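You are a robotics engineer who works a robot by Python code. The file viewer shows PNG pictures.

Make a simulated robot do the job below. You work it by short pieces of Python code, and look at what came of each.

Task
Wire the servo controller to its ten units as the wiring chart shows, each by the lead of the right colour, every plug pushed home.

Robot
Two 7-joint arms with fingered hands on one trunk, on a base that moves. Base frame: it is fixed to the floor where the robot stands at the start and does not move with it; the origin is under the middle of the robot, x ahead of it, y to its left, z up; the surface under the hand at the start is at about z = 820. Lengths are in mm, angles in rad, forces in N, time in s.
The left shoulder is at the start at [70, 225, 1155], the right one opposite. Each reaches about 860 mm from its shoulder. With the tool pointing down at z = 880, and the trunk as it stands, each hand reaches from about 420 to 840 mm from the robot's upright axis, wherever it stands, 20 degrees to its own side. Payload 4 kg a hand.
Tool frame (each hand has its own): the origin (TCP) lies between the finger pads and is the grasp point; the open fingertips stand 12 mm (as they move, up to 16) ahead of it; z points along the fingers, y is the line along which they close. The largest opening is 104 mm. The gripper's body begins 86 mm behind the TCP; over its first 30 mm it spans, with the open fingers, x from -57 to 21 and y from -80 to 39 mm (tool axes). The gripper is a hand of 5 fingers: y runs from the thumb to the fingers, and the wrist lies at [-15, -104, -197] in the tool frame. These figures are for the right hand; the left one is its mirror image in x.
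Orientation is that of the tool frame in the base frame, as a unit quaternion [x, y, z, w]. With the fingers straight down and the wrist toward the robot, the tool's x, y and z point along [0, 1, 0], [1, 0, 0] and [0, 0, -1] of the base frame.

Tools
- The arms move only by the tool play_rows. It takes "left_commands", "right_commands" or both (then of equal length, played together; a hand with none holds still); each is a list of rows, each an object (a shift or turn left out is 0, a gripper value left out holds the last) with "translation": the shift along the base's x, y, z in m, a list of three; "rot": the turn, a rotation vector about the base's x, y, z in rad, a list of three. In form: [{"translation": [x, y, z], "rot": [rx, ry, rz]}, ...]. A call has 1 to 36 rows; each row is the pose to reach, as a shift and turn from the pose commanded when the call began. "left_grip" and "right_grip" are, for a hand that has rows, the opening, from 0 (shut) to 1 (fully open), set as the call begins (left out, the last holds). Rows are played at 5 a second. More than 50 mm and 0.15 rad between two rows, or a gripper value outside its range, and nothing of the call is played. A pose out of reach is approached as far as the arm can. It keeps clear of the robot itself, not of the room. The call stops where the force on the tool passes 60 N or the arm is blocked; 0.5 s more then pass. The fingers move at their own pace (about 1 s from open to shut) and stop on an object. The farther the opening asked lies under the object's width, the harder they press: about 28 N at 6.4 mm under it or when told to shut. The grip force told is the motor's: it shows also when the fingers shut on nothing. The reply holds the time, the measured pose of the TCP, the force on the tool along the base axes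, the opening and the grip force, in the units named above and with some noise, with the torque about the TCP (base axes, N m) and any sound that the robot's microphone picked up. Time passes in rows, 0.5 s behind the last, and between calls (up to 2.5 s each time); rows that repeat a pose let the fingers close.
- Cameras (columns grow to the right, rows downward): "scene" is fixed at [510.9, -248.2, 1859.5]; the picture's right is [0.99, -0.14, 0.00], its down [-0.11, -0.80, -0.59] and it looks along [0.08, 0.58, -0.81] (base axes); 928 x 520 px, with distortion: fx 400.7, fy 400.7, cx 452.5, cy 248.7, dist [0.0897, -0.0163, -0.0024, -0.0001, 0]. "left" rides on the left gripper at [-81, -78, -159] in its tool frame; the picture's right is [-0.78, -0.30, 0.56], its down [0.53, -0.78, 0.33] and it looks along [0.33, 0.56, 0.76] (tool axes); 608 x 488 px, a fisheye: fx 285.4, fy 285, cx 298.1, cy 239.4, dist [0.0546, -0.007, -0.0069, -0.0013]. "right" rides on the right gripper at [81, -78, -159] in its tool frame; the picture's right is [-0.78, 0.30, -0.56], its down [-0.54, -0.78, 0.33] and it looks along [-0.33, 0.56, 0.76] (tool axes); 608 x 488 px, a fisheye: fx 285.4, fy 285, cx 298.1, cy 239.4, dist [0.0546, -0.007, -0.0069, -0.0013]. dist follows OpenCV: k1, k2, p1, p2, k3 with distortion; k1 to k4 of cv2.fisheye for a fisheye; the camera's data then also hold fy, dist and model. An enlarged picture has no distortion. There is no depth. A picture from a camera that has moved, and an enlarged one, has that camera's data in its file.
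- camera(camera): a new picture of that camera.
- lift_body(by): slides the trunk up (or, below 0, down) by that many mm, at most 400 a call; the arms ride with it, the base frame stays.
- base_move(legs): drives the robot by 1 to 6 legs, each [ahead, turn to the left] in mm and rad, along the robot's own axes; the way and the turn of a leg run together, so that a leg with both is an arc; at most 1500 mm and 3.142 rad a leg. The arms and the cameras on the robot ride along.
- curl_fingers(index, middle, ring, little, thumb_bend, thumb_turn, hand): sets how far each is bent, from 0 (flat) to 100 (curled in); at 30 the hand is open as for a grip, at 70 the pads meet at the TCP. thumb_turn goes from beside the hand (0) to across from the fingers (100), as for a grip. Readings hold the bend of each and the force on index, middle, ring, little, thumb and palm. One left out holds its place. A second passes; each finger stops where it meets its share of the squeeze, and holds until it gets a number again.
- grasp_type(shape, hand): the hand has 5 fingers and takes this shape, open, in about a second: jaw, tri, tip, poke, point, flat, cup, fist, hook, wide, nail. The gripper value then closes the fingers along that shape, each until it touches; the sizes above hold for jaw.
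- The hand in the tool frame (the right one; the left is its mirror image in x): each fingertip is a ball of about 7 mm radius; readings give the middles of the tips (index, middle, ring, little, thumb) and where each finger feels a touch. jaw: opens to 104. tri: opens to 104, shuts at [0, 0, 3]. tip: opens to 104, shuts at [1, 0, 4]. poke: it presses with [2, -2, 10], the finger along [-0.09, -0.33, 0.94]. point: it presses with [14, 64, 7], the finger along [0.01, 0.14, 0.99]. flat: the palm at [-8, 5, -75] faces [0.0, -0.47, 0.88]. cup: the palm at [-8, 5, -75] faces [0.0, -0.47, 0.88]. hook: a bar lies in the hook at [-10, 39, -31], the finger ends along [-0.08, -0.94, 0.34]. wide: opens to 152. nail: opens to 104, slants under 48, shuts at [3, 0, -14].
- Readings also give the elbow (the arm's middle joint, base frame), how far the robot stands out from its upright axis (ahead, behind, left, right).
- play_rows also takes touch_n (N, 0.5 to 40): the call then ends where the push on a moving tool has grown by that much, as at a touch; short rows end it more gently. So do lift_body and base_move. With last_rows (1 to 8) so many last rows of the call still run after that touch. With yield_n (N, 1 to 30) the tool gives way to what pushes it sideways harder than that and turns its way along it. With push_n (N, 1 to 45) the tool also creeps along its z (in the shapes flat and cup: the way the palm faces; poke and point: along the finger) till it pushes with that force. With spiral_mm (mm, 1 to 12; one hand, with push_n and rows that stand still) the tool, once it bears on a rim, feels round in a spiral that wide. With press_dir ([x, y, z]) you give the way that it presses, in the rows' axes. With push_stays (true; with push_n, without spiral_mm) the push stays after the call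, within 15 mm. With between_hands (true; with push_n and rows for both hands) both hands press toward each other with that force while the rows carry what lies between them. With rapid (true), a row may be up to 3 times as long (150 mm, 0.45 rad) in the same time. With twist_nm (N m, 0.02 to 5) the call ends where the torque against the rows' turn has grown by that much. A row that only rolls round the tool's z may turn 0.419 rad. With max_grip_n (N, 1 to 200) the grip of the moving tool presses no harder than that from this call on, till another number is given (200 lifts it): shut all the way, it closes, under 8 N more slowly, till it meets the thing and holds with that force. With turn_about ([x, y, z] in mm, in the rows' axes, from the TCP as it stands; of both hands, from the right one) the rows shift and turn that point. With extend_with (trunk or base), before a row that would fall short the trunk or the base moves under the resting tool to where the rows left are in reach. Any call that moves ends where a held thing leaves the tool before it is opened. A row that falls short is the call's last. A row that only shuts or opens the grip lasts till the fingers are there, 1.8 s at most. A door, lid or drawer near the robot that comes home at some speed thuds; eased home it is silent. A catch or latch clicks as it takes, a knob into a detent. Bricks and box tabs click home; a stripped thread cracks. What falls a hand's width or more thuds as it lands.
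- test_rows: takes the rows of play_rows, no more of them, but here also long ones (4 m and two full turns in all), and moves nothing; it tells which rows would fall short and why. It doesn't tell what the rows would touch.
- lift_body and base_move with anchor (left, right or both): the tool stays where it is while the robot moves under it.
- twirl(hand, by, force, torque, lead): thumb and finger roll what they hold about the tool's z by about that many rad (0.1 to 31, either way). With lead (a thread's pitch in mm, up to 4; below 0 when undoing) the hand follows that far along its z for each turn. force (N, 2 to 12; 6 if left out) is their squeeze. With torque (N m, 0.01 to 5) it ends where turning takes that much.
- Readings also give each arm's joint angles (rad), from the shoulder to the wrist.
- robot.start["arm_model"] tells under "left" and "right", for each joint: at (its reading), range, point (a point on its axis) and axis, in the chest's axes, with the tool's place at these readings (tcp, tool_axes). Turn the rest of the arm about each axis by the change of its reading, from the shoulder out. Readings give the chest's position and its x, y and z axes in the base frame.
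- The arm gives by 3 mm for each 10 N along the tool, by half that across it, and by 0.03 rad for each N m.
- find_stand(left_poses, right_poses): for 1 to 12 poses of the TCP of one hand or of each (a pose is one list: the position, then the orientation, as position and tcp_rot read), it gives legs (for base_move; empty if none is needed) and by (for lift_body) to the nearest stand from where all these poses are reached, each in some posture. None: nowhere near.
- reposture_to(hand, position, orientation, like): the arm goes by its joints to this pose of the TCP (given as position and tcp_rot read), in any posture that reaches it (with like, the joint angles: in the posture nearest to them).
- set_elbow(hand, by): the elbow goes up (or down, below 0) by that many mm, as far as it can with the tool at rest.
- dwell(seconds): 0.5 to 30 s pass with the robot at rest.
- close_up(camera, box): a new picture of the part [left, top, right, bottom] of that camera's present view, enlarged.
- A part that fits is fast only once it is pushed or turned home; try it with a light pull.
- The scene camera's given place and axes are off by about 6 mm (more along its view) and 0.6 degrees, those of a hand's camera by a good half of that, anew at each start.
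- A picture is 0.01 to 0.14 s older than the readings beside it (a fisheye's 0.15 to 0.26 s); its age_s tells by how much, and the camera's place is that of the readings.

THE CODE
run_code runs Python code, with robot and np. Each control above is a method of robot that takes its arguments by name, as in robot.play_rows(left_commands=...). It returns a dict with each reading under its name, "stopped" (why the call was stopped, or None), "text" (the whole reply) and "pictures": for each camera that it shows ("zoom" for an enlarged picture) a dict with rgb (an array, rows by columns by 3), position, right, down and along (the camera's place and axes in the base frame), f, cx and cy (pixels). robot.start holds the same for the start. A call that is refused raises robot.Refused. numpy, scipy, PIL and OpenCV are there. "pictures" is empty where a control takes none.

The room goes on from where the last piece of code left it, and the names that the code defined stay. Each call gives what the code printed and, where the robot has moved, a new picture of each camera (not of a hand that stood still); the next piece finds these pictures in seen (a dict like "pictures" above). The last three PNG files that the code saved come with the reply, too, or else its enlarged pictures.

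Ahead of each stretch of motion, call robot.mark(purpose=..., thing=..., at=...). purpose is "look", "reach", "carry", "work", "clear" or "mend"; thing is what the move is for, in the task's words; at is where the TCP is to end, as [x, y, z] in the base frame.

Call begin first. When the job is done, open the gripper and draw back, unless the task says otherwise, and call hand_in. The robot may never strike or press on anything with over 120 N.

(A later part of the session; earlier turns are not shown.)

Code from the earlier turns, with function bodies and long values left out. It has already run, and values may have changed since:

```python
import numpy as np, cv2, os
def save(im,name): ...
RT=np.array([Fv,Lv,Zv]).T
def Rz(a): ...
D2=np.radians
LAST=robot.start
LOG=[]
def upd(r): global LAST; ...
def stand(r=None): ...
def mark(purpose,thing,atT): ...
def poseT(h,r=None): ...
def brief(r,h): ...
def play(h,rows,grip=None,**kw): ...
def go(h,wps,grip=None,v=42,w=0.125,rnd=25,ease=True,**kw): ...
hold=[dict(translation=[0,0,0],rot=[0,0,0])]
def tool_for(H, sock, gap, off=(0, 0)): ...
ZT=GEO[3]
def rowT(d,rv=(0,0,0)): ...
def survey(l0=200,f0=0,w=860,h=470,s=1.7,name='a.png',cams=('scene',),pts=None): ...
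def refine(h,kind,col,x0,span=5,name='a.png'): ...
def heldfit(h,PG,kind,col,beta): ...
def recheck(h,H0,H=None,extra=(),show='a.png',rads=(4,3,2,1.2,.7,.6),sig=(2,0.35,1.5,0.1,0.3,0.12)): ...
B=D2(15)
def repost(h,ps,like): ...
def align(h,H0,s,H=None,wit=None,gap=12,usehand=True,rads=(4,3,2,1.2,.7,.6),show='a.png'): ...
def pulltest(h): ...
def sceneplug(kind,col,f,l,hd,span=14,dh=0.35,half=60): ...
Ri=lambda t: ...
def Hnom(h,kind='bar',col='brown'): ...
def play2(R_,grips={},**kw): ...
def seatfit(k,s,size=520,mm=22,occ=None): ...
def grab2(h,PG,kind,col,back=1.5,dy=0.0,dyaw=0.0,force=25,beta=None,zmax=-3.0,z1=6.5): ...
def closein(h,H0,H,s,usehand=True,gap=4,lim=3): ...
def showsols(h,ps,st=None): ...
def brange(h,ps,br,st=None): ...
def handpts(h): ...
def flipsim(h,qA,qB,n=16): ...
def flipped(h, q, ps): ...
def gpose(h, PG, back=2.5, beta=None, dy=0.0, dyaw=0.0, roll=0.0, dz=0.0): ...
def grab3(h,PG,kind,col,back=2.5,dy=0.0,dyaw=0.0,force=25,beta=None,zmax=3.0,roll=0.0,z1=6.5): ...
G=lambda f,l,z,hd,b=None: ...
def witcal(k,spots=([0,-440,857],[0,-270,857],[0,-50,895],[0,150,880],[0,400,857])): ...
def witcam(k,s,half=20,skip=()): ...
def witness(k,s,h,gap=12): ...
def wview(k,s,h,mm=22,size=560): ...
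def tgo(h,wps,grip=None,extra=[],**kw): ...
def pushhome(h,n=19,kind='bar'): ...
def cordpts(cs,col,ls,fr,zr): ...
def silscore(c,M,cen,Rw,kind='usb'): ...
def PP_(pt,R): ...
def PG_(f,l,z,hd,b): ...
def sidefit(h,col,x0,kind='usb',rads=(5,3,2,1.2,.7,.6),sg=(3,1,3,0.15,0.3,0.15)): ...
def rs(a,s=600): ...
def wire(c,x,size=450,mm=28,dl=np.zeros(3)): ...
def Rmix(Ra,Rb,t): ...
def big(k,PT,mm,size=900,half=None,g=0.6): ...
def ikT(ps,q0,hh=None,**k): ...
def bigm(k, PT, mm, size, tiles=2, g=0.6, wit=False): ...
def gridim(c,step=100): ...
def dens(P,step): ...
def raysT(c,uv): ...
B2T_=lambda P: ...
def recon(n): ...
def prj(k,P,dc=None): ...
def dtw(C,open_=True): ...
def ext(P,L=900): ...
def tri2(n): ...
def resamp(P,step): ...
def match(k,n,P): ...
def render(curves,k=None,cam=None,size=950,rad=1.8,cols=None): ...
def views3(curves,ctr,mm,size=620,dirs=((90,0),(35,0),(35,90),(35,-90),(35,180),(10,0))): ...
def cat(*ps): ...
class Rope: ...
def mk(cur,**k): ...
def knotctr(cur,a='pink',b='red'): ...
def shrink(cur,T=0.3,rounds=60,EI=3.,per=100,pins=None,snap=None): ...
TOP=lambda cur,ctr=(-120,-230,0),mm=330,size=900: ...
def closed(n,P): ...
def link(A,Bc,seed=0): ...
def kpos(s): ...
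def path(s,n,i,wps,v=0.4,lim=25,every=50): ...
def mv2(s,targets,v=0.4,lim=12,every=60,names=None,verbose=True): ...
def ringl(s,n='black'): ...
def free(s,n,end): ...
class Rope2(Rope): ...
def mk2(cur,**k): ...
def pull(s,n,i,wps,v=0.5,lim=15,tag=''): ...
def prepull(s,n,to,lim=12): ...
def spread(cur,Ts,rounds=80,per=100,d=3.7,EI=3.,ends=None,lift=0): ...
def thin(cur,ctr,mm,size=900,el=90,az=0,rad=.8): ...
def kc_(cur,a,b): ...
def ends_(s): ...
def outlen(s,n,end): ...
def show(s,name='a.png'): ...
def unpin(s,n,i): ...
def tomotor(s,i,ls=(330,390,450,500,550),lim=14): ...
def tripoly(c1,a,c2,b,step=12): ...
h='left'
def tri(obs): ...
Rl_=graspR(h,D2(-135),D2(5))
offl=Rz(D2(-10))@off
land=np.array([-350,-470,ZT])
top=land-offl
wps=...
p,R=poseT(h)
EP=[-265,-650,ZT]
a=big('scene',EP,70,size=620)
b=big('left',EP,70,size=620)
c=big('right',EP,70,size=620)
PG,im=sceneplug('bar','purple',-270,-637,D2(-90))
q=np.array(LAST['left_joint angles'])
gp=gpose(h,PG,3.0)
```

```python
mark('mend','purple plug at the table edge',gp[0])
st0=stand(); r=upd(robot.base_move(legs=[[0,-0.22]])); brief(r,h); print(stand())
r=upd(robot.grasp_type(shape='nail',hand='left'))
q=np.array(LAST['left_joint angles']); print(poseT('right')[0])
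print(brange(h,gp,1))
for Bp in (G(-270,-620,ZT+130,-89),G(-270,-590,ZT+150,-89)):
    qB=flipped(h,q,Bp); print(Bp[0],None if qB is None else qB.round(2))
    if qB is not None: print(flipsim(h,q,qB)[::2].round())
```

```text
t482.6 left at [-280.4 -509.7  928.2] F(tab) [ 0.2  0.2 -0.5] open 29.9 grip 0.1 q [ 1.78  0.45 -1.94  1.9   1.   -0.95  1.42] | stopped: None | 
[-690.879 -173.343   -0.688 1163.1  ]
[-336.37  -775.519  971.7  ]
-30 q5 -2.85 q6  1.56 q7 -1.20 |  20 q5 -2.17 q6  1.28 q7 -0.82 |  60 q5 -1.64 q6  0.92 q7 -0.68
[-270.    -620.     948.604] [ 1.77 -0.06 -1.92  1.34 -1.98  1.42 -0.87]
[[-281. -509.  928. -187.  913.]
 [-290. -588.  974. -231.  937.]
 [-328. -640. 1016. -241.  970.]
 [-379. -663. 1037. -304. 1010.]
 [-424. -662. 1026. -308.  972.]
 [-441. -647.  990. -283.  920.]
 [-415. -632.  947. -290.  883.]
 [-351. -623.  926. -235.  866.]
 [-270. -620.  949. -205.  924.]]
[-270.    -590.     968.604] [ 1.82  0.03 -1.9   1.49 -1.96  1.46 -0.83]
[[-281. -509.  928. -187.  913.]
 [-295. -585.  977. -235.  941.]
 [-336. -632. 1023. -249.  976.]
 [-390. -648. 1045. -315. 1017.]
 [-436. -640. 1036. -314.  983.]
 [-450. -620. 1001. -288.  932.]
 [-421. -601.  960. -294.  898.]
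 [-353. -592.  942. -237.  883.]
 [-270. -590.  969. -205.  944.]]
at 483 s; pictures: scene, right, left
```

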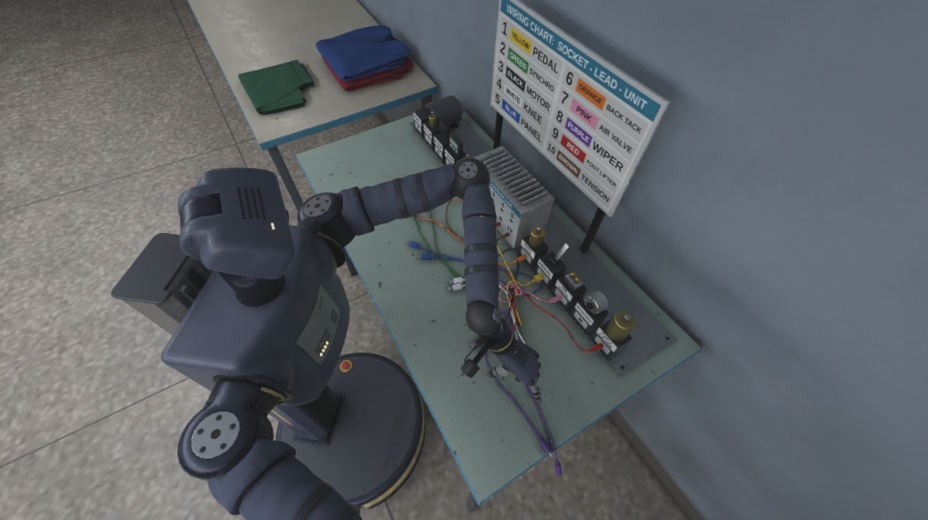

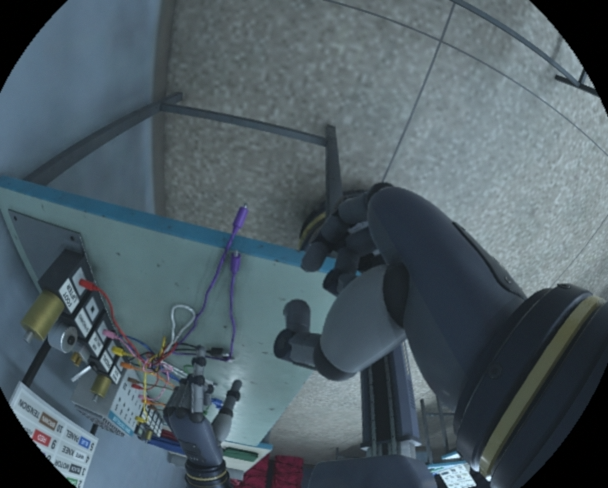

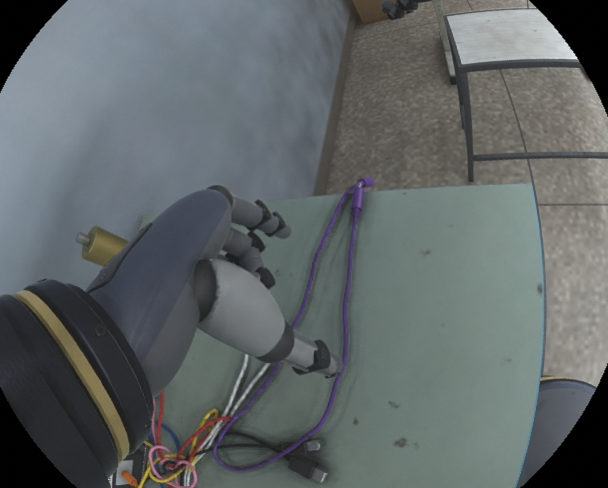

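```python
Bp=G(-270,-565,ZT+150,-89); qB=flipped(h,q,Bp)
mark('reach','purple plug at the table edge',gp[0])
r=repost(h,Bp,qB)
r=tgo(h,[(gp[0]+[0,8,70],gp[1]),(gp[0]+[0,0,26],gp[1])],grip=21/104,v=30)
PG=refine(h,'bar','purple',PG)
```

```text
t487.8 left at [-269.5 -564.8  969.9] F(tab) [-0.1  0.5  1.5] open 98.2 grip 0.1 q [ 1.83  0.09 -1.9   1.61 -1.98  1.48 -0.78] | stopped: None | 
t489.9 left at [-269.3 -635.8  837.8] F(tab) [-0.5  0.   0.8] open 20.4 grip 0.2 q [ 1.41 -0.1  -1.81  1.16 -2.33  1.43 -0.92] | stopped: None | left joints allow a turn about the tool's z of: [2.618, -0.698]
purple score 0.86 [-268.8 -638.7  825.4] hd -89.5 pitch -0.6 roll -0.0
in tool [-0.1 -0.1 12.8]
at 490 s; pictures: scene, left, a.png
```

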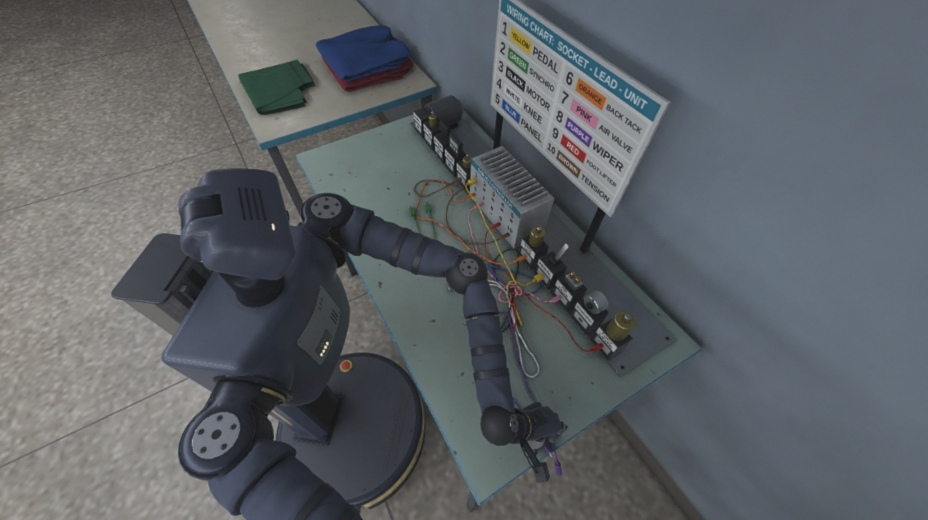

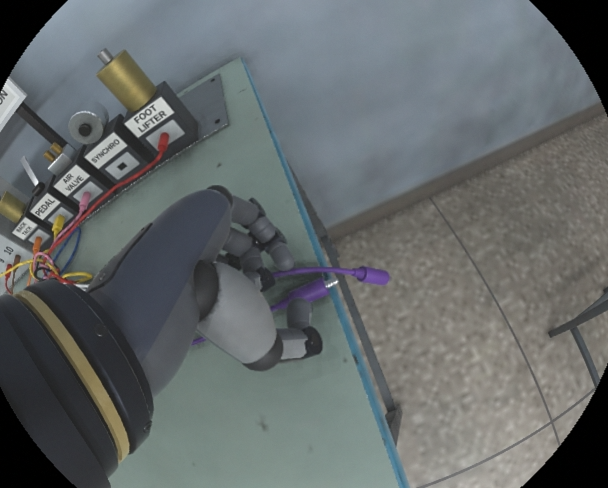

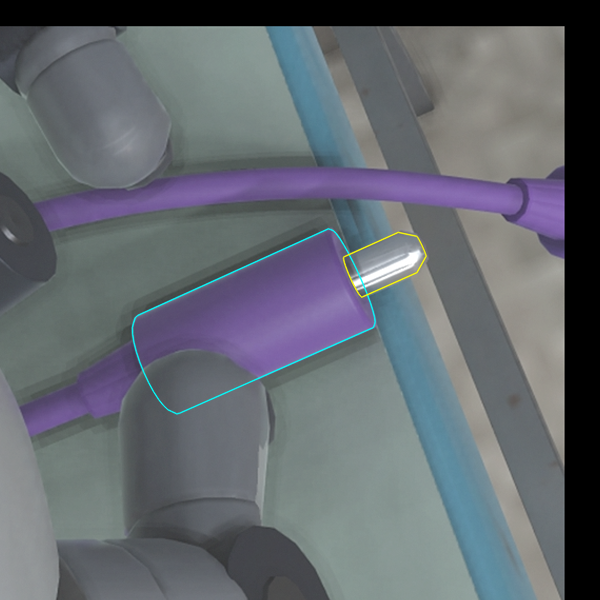

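```python
tg_,Rg=gpose(h,PG,3.5,dy=1.5)
r=go(h,[(tg_+[0,0,13],Rg)],grip=16/104,v=6); print(LAST['left_fingertips'])
H0=grab3(h,PG,'bar','purple',back=3.5,dy=2.0)
save(big('right',EP,60,size=700)['rgb'],'b.png')
```

```text
t491.2 left at [-270.6 -635.3  825.7] F(tab) [-0.7 -0.5 -0.2] open 16.4 grip 0.2 q [ 1.32 -0.08 -1.7   1.16 -2.46  1.46 -0.97] | stopped: None | left joints allow a turn about the tool's z of: [2.618, -0.698]
[[-2.7, 16.0, -13.4], [8.7, -3.9, -46.3], [24.8, -7.0, -56.1], [36.2, -7.4, -61.4], [-2.3, -15.5, -15.3]]
t493.0 left at [-271.7 -635.1  816.2] F(tab) [-0.2 -1.4  2.2] open 15.8 grip 0.0 q [ 1.3  -0.09 -1.71  1.14 -2.47  1.44 -0.96] | stopped: stopped in row 7 (left hand): the force on the tool changed by as much as was asked; the commanded pose now lies on the row's line, as far along as the tool got | left joints allow a turn about the tool's z of: [2.618, -0.524] ; stopped in row 7 (left hand): the force on the tool changed by as much as was asked; the commanded pose now lies on the row's line, as far along as the tool got
height over plan 3.2
stopped too high
at 493 s; pictures: scene, left, a.png, b.png
```

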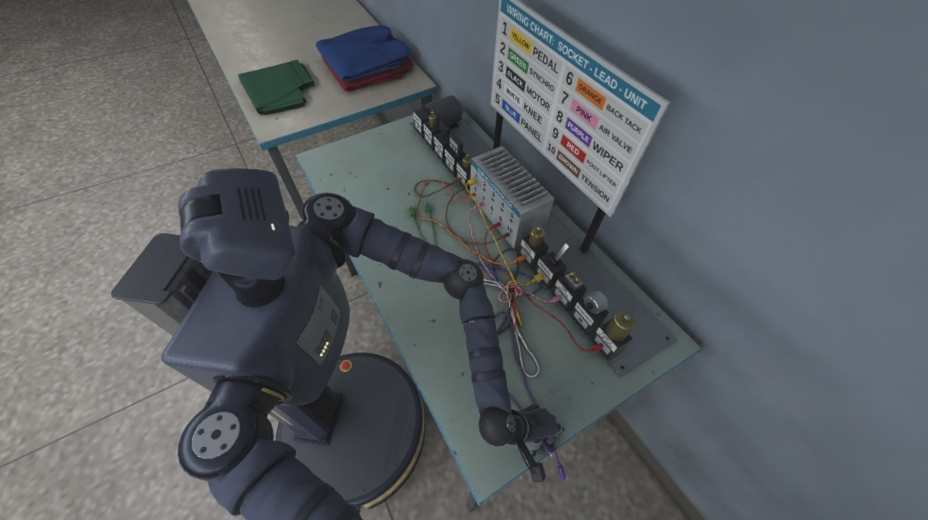

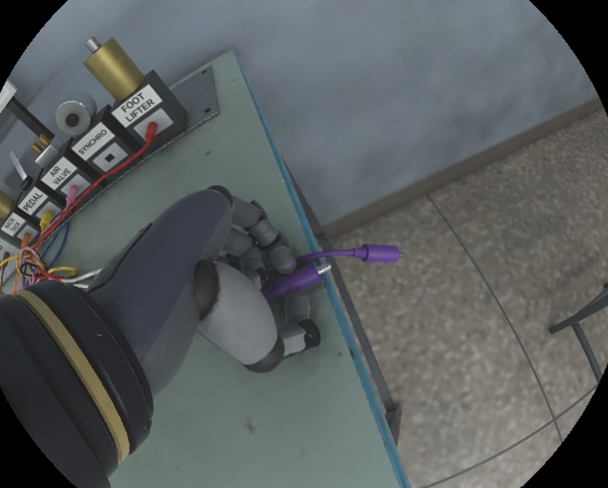

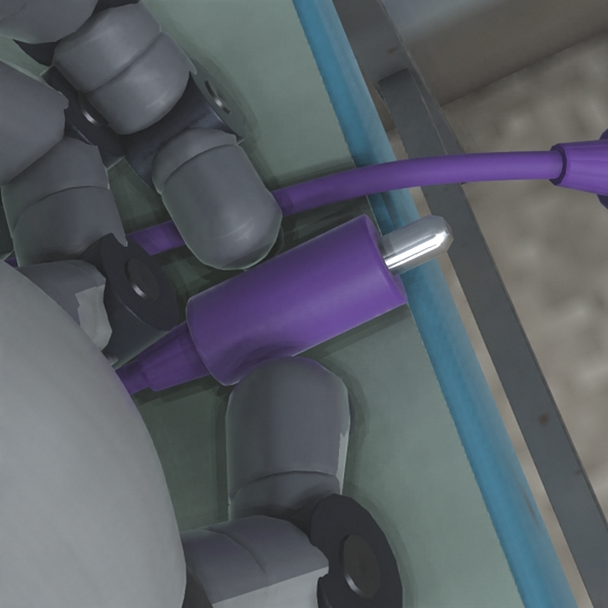

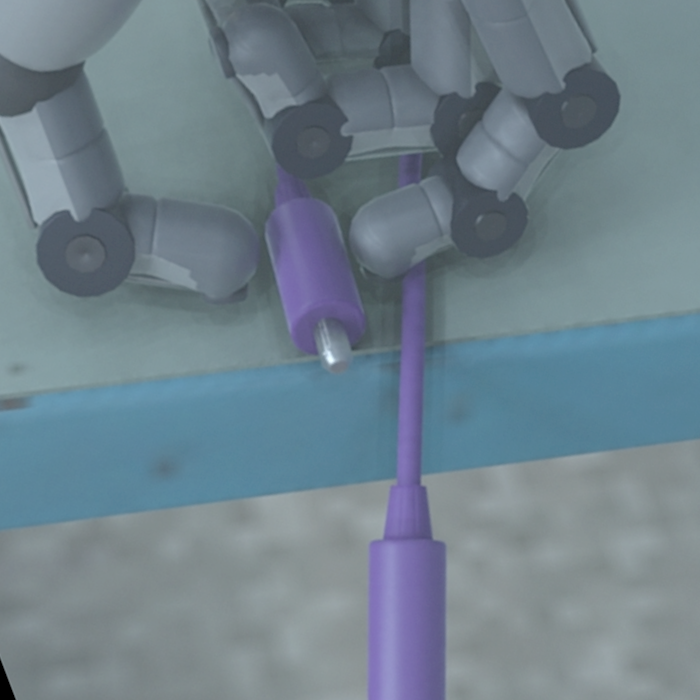

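```python
r=play(h,hold*4,grip=0.0,max_grip_n=25,push_n=2.5); print(r[h+'_fingertips'][0],r[h+'_fingertips'][4],r[h+'_finger forces'])
H0=heldfit(h,PG,'bar','purple',B)
save(big('right',EP,60,size=700)['rgb'],'b.png')
```

```text
t494.5 left at [-270.9 -633.2  815.2] F(tab) [1.8 2.1 2.5] open 7.2 grip 24.9 q [ 1.3  -0.09 -1.71  1.14 -2.47  1.44 -0.96] | stopped: None | left_mean force: [1.07, 0.82, 2.14] ; left_touch: [[-2.1, 6.1, -10.5], -, -, -, [-1.8, -6.3, -11.1]] ; right_mean force: [0.13, -0.23, 0.05] ; left joints allow a turn about the tool's z of: [2.618, -0.524]
[-3.0, 9.9, -14.0] [-3.7, -10.8, -15.8] [20.5, 0.0, 0.0, 0.1, 21.7, 0.1]
purple score 0.74 [-271.9 -638.2  825.4] hd -86.7 pitch -0.7 roll 0.0
in hand: centre [-7.97  0.28 -8.59] pinch in plug [-6.1 -0.4  4.9] yaw pitch roll [ 3.3 -0.1  0. ] sd [0.17 0.21 0.35] [0.6 0.9 0.1]
at 495 s; pictures: scene, left, a.png, b.png
```

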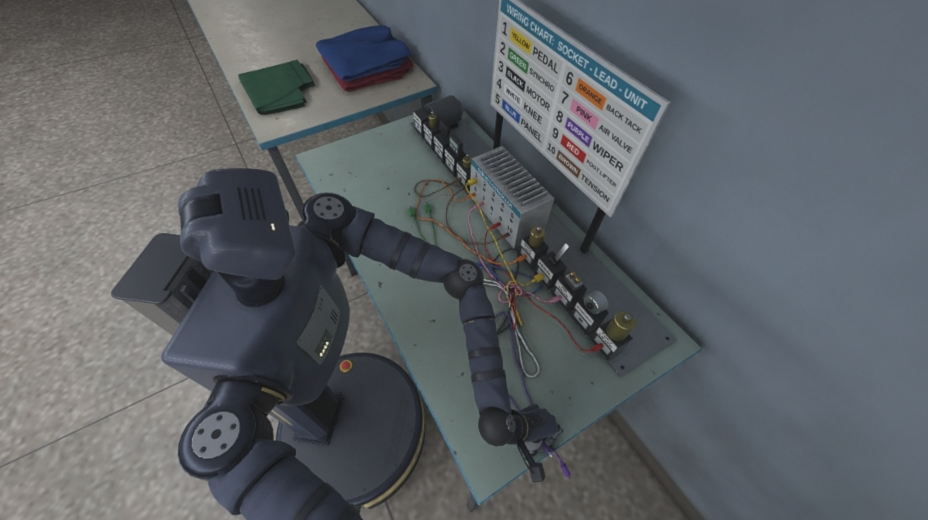

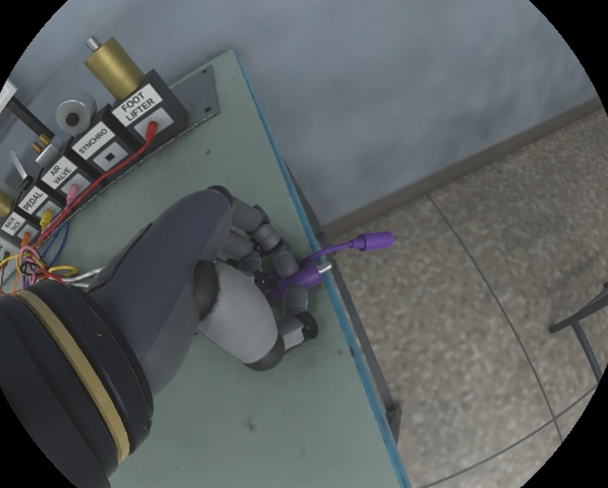

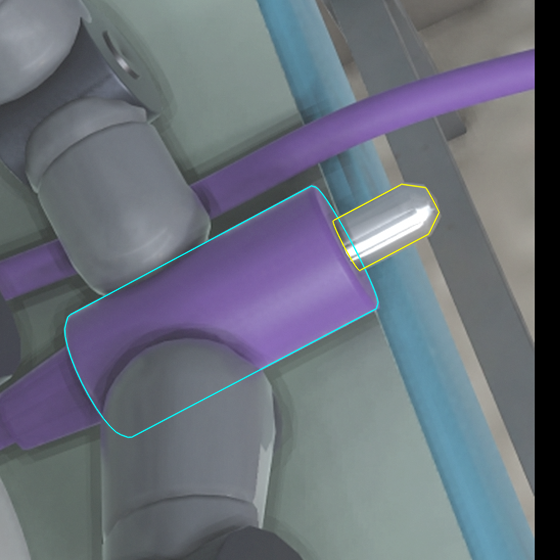

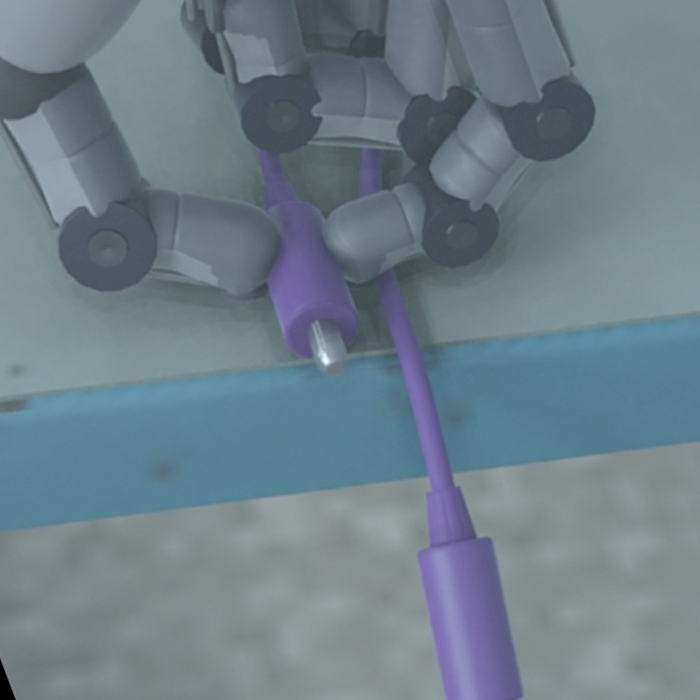

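```python
p,R=poseT(h); mark('mend','purple lead: draw the hanging plug back onto the table',p+[-25,170,0])
ds=np.r_[3,8,16,26,np.arange(38,165,12),170]
r=play(h,[rowT([-d*0.12,d,0]) for d in ds],push_n=2.5,press_dir=(RT@[0,0,-1]).tolist()); print(r[h+'_fingertips'][0],r[h+'_fingertips'][4],r[h+'_finger forces'])
H=recheck(h,H0)
save(big('right',[-275,-540,ZT],120,size=900)['rgb'],'b.png')
```

```text
t498.1 left at [-292.7 -463.8  815.3] F(tab) [ 0.3 -1.3  2.2] open 6.8 grip 25.3 q [ 1.3   0.33 -1.8   1.92 -2.55  1.68 -0.67] | stopped: None | left_touch: [[-2.7, 5.6, -9.8], -, -, -, [-2.8, -5.7, -11.2]] ; left joints allow a turn about the tool's z of: [0.698, -5.061]
[-2.2, 10.6, -13.6] [-3.7, -10.8, -15.8] [21.7, 0.0, 0.1, 0.0, 22.9, 0.0]
in hand: centre [-8.12  0.17 -8.51] pinch in plug [-6.6  0.   4.6] yaw pitch roll [2.5 0.  0. ] sd [0.19 0.22 0.38] [0.7 1.2 0.1]
at 498 s; pictures: scene, left, a.png, b.png
```

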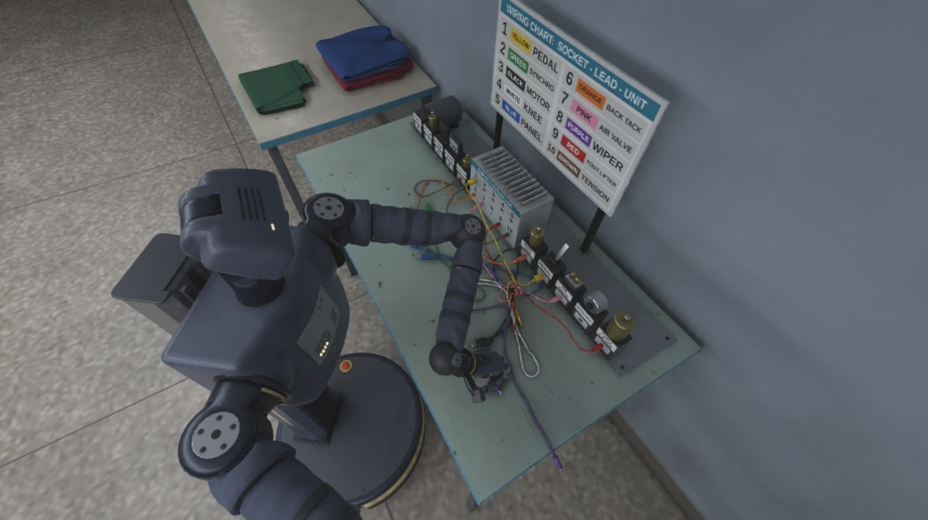

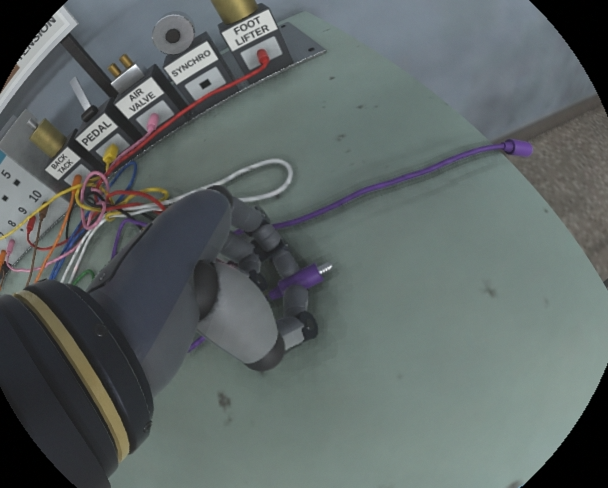

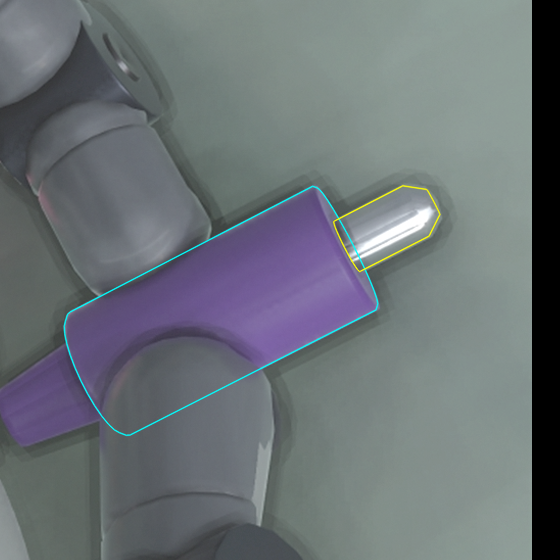

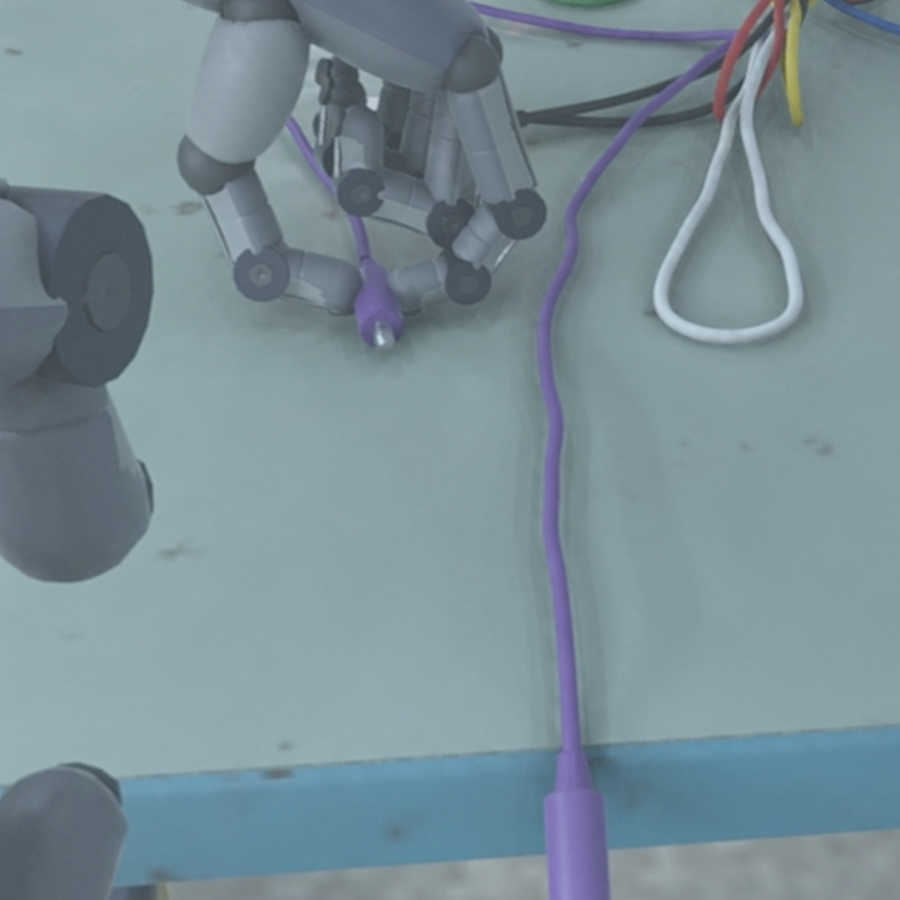

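```python
p,R=poseT(h); Pt,Rt=tool_for(H,'8',36)
mark('carry','purple plug to socket 8',Pt)
r=go(h,[(p+[0,0,30],R),G(-285,-420,ZT+85,-85)],v=22)
r=upd(robot.base_move(legs=[[0,0.22]])); brief(r,h); print(stand())
mark('mend','purple lead: draw the hanging plug back onto the table',[-170,265,ZT+75])
r=tgo(h,[G(-185,-180,ZT+115,-60),G(-165,20,ZT+110,-45),G(-175,140,ZT+90,-30)],v=36)
r=tgo(h,[G(-180,265,ZT+75,-20)],v=14,touch_n=None) if False else tgo(h,[G(-180,265,ZT+75,-20)],v=14)
H=recheck(h,H0,H)
S=survey(l0=100,f0=0,w=800,h=400,s=2,name='b.png')
```

```text
t500.1 left at [-284.1 -420.7  902.5] F(tab) [ 0.3 -0.1 -1. ] open 6.3 grip 24.9 q [ 1.59  0.41 -1.84  2.13 -2.25  1.76 -0.53] | stopped: None | left_touch: [[-1.8, 6.5, -10.1], -, -, -, [-3.6, -6.4, -11.1]] ; left joints allow a turn about the tool's z of: [2.269, -4.363]
t501.9 left at [-240.4 -327.1  902.1] F(tab) [ 0.1 -0.3  0.3] open 6.3 grip 25.4 q [ 1.59  0.41 -1.84  2.13 -2.25  1.76 -0.53] | stopped: None | left_touch: [[-1.8, 6.1, -10.8], -, -, -, [-2.3, -5.8, -11.0]]
[-689.137 -173.839   -0.467 1160.5  ]
t505.7 left at [-173.2  141.6  910.9] F(tab) [ 0.2  0.6 -0.2] open 6.3 grip 24.8 q [ 1.68  1.95 -1.92  2.42 -2.48  1.54 -0.98] | stopped: None | left_touch: [[-3.0, 5.0, -10.2], -, -, -, [-3.1, -6.0, -11.6]] ; left joints allow a turn about the tool's z of: [3.142, -4.712]
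t508.4 left at [-183.1  264.8  889.9] F(tab) [ 0.   1.2 -0.8] open 6.3 grip 25.1 q [ 1.69  2.18 -1.92  2.2  -2.47  1.34 -1.17] | stopped: None | left_touch: [[-2.8, 4.7, -10.4], -, -, -, [-2.8, -6.1, -11.8]] ; left joints allow a turn about the tool's z of: [3.142, -4.887]
in hand: centre [-8.37  0.32 -8.17] pinch in plug [-6.7 -0.2  5.4] yaw pitch roll [ 3.4 -3.   0. ] sd [0.17 0.21 0.36] [0.7 1.2 0.1]
at 509 s; pictures: scene, right, left, a.png, b.png
```

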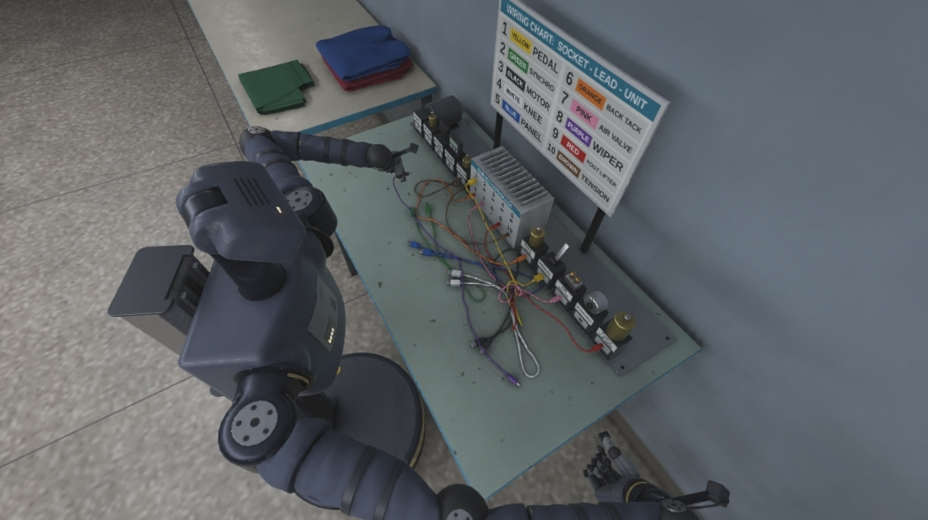

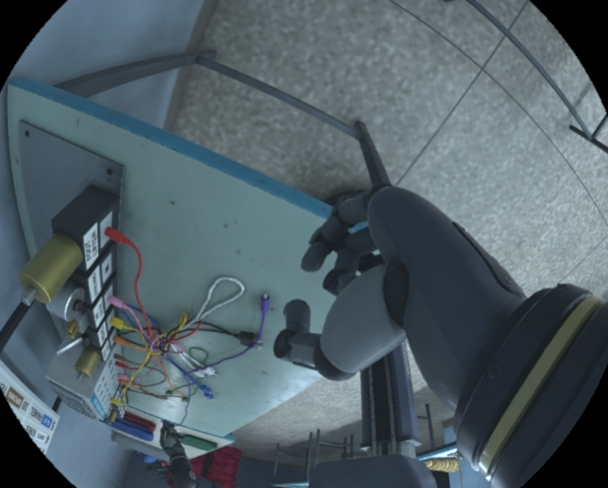

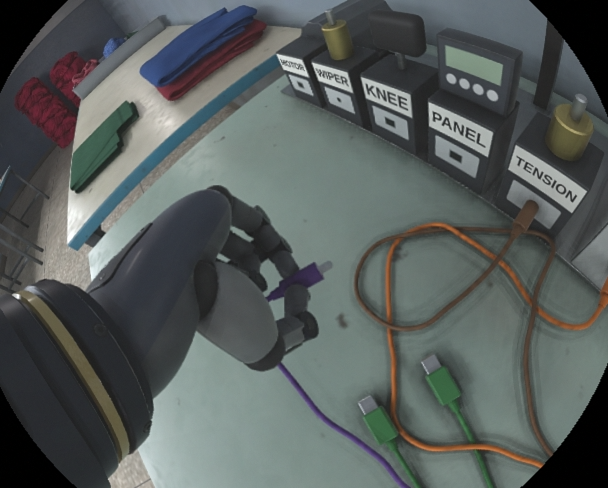

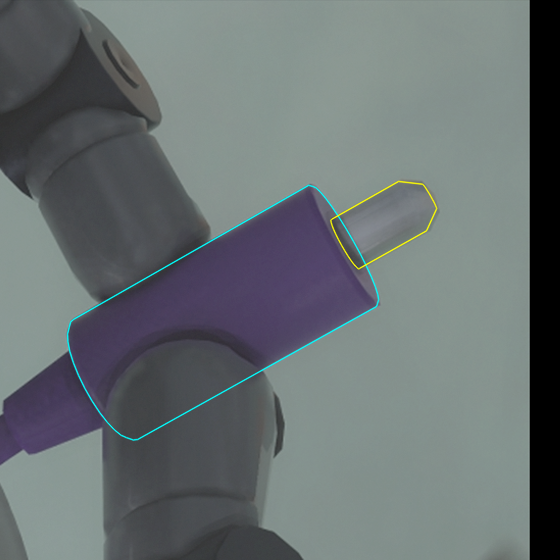

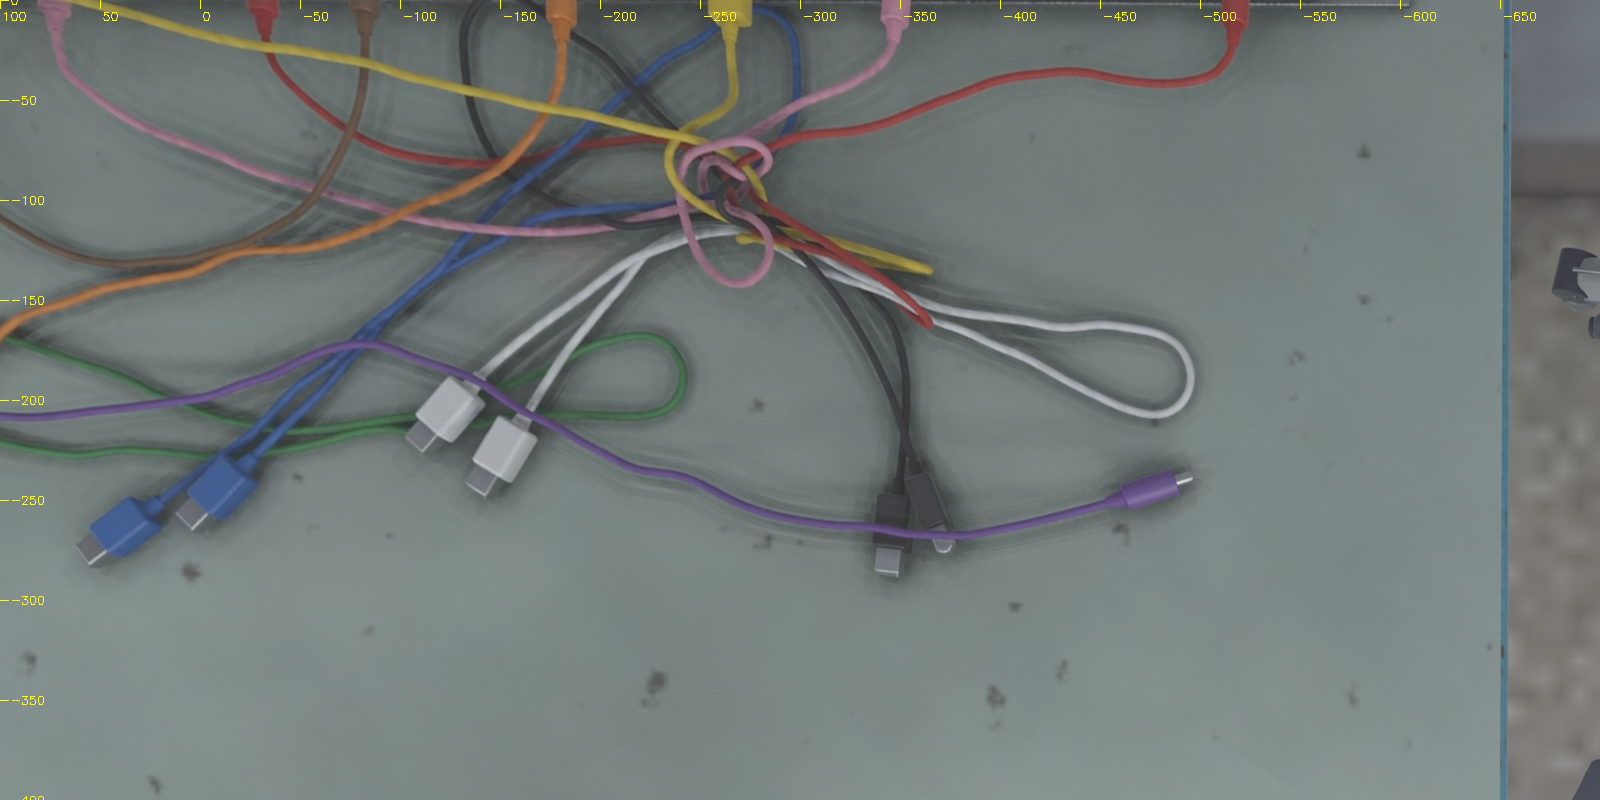

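```python
witcal('right')
Pt,Rt=tool_for(H,'8',36); mark('carry','purple plug to socket 8',Pt)
r=tgo(h,[(Pt+[-85,90,45],Rz(D2(-8))@Rt),(Pt+[-40,0,10],Rt),(Pt,Rt)],v=30)
H=recheck(h,H0,H,show='b.png')
H=align(h,H0,'8',H,gap=36)
```

```text
right [-1.303  0.103 -0.69  -0.001  0.    -0.   ] [('SYN', 0.05), ('2', 0.03), ('PANEL', 0.09), ('3', 0.05), ('8', 0.22), ('KNEE', 0.06), ('4', 0.09), ('5', 0.03), ('2', 0.04), ('PANEL', 0.17), ('3', 0.1), ('8', 0.03), ('KNEE', 0.56), ('4', 0.15), ('5', 0.14), ('MOTOR', 0.08), ('2', 0.09), ('PANEL', 0.15), ('3', 0.08), ('KNEE', 0.58), ('4', 0.05), ('5', 0.03), ('MOTOR', 0.07)]
t511.8 left at [-62.2  -4.7 853.5] F(tab) [-0.3  1.1 -0.8] open 6.2 grip 25.3 q [ 1.61  1.04 -1.99  1.8  -2.05  1.74 -0.29] | stopped: None | left_touch: [[-2.5, 6.1, -9.6], -, -, -, [-3.7, -6.3, -10.6]] ; left joints allow a turn about the tool's z of: [2.094, -3.665]
in hand: centre [-8.51  0.25 -8.41] pinch in plug [-6.7 -0.3  5.1] yaw pitch roll [ 2.4 -3.1  0. ] sd [0.19 0.24 0.4 ] [0.7 1.2 0.1]
witness: 4 sockets, shift 0.19
in hand [-8.4  0.4 -8.2] ypr [ 2.3 -3.1  0. ] delta [-2.8  0.4  0. ] sd [0.6 1.  0.1] [0.2 1.  0.5]
tip depth -36.8 left -0.1 up 0.8 | yaw -1.3 pitch -0.0 roll 0.3
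at 512 s; pictures: scene, left, b.png, a.png
```

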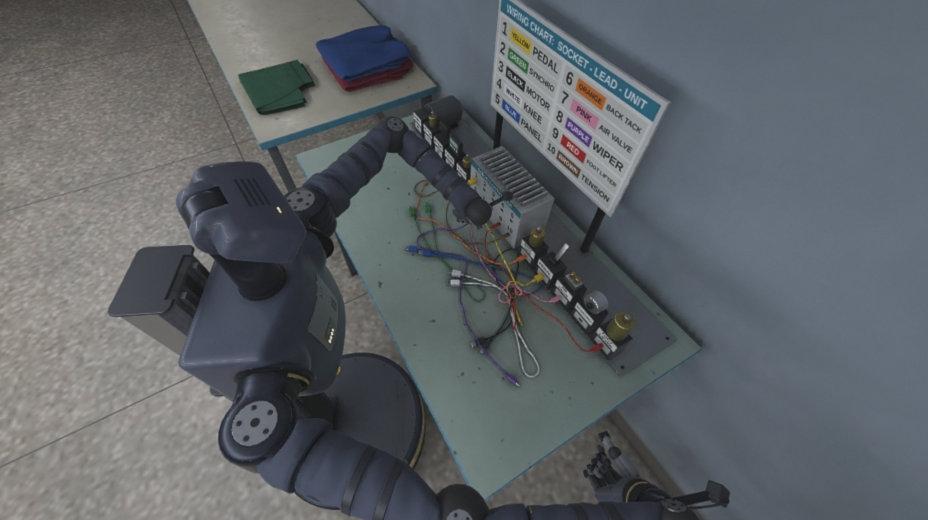

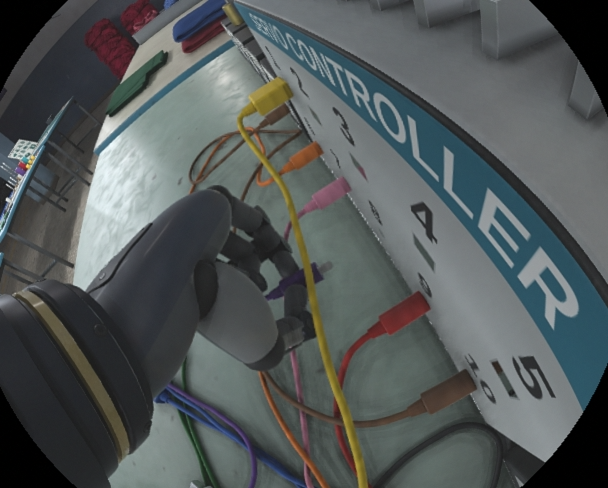

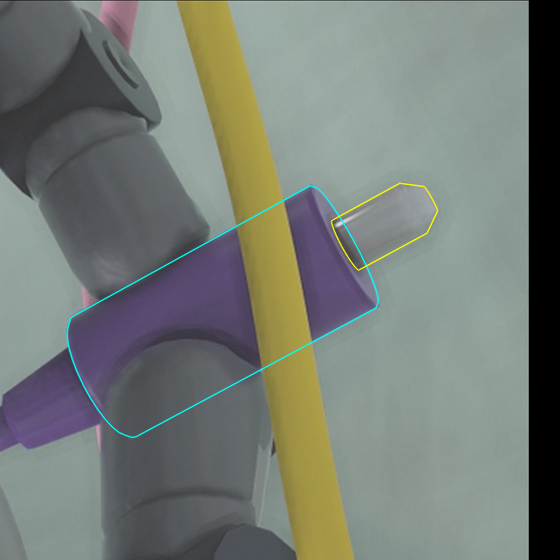

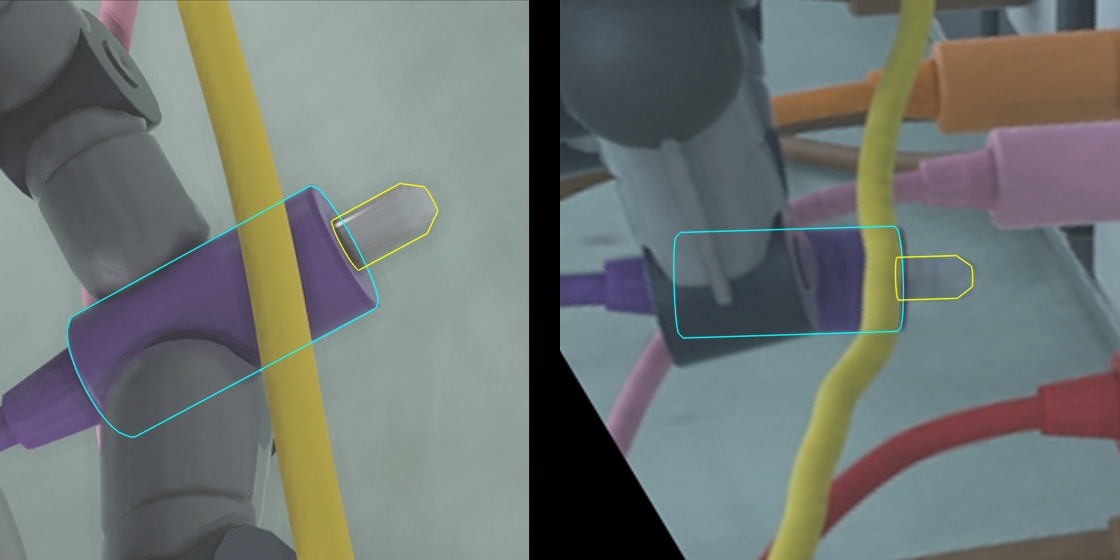

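```python
Pt,Rt=tool_for(H,'8',12); r=go(h,[(Pt,Rt)],v=10,w=0.05,touch_n=None) if False else go(h,[(Pt,Rt)],v=10,w=0.05)
H=closein(h,H0,H,'8',usehand=False)
```

```text
t513.3 left at [-39.2  -5.2 853.2] F(tab) [ 0.3 -1.   0.2] open 6.2 grip 25.1 q [ 1.6   1.   -1.98  1.69 -2.04  1.72 -0.33] | stopped: None | left_touch: [[-2.9, 5.6, -10.3], -, -, -, [-3.5, -6.1, -10.7]] ; left joints allow a turn about the tool's z of: [2.094, -3.665]
t514.4 left at [-29.5  -4.2 852.7] F(tab) [-2.1 -0.   0.8] open 6.2 grip 24.2 q [ 1.6   0.98 -1.97  1.65 -2.04  1.7  -0.36] | stopped: None | left_touch: [[-3.2, 5.9, -9.8], -, -, -, [-2.6, -6.6, -11.9]] ; left joints allow a turn about the tool's z of: [2.094, -3.665]
witness: 2 sockets, shift 0.19
in hand [-8.1  0.4 -8.1] ypr [ 2.4 -3.4  0. ] delta [-0.6 -0.1 -0.4] sd [1.1 1.3 0.1] [0.6 1.  0.6]
tip depth -2.0 left -0.6 up 0.1 | yaw 0.1 pitch 0.4 roll 0.2
t515.9 left at [-25.4  -4.8 852.3] F(tab) [-1.   1.2 -0.3] open 5.7 grip 25.1 q [ 1.59  0.98 -1.97  1.63 -2.03  1.7  -0.38] | stopped: stopped in row 5 (left hand): the force on the tool changed by as much as was asked; the commanded pose now lies on the row's line, as far along as the tool got | left_touch: [[-3.8, 6.4, -10.9], -, -, -, [-2.4, -5.4, -10.8]] ; left joints allow a turn about the tool's z of: [2.094, -3.665] ; stopped in row 5 (left hand): the force on the tool changed by as much as was asked; the commanded pose now lies on the row's line, as far along as the tool got
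tip depth 1.8 left -0.3 up -1.0 | yaw 0.1 pitch -0.1 roll 0.0
witness: 2 sockets, shift 0.11
at 516 s; pictures: scene, left, a.png, b.png
```

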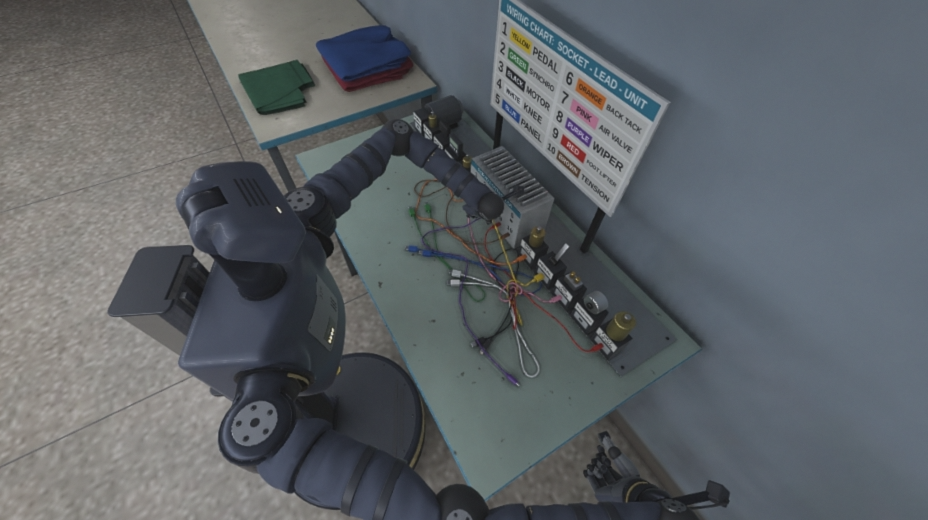

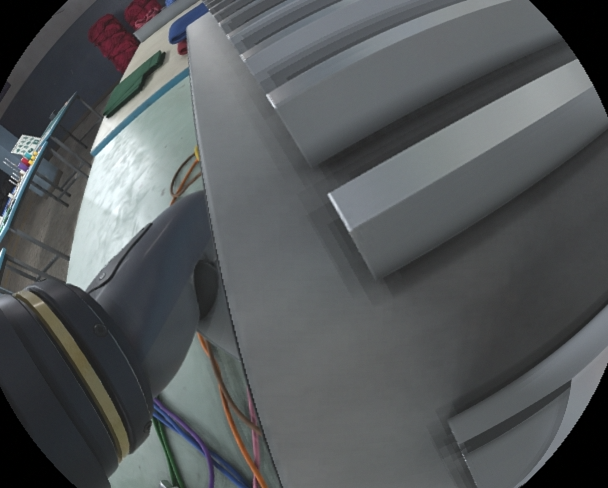

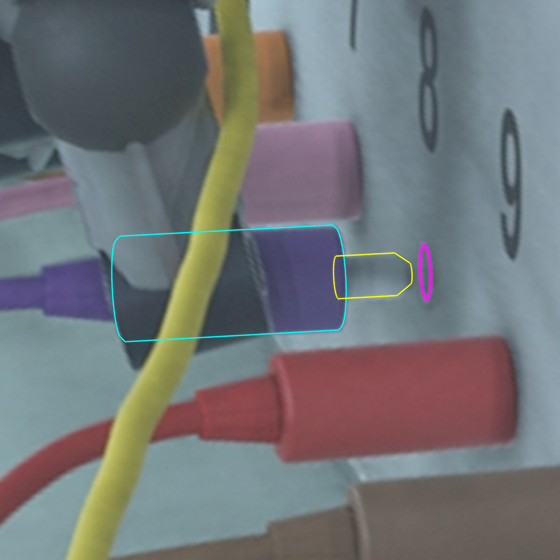

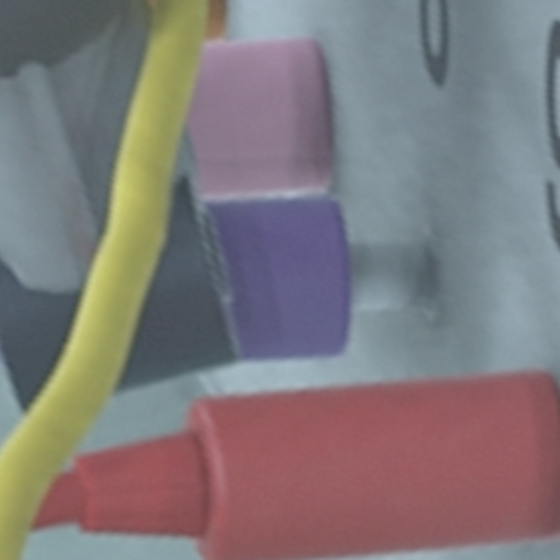

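```python
snap,d=pushhome(h,kind='bar')
if snap: pulltest(h)
im=seatfit('right','8',occ=h); save(wview('right','8',h)['rgb'],'b.png')
```

```text
t518.3 left at [-14.9  -4.4 852.4] F(tab) [-16.9   2.3  -0.9] open 5.7 grip 25.0 q [ 1.59  0.96 -1.97  1.57 -2.02  1.68 -0.41] | stopped: None | left_mean force: [-12.93, -2.75, 0.95] ; left_touch: [[-1.7, 5.6, -11.3], -, -, -, [-0.4, -5.8, -11.0]] ; right_mean force: [0.03, 0.07, 0.08] ; left joints allow a turn about the tool's z of: [2.094, -3.665] ; heard: snap
push: went [10.5  0.4  0.1] snap True
t519.6 left at [-18.9  -3.4 851.9] F(tab) [5.  0.7 0.4] open 5.8 grip 25.8 q [ 1.59  0.98 -1.96  1.61 -2.03  1.69 -0.39] | stopped: None | left_mean force: [-0.33, 1.51, 0.22] ; left_touch: [[-3.2, 6.1, -10.5], -, -, -, [-2.8, -6.5, -10.6]] ; right_mean force: [-0.08, 0.17, 0.01] ; left joints allow a turn about the tool's z of: [2.094, -3.665]
pull: went [-4.   1.  -0.5]
witness: 1 sockets, shift 0.42
8 tied True gap 0.33 dz 0.28 yaw 0.0 droop 0.5 [0.18 0.3  0.15]
witness: 1 sockets, shift 0.42
at 520 s; pictures: scene, left, b.png
```

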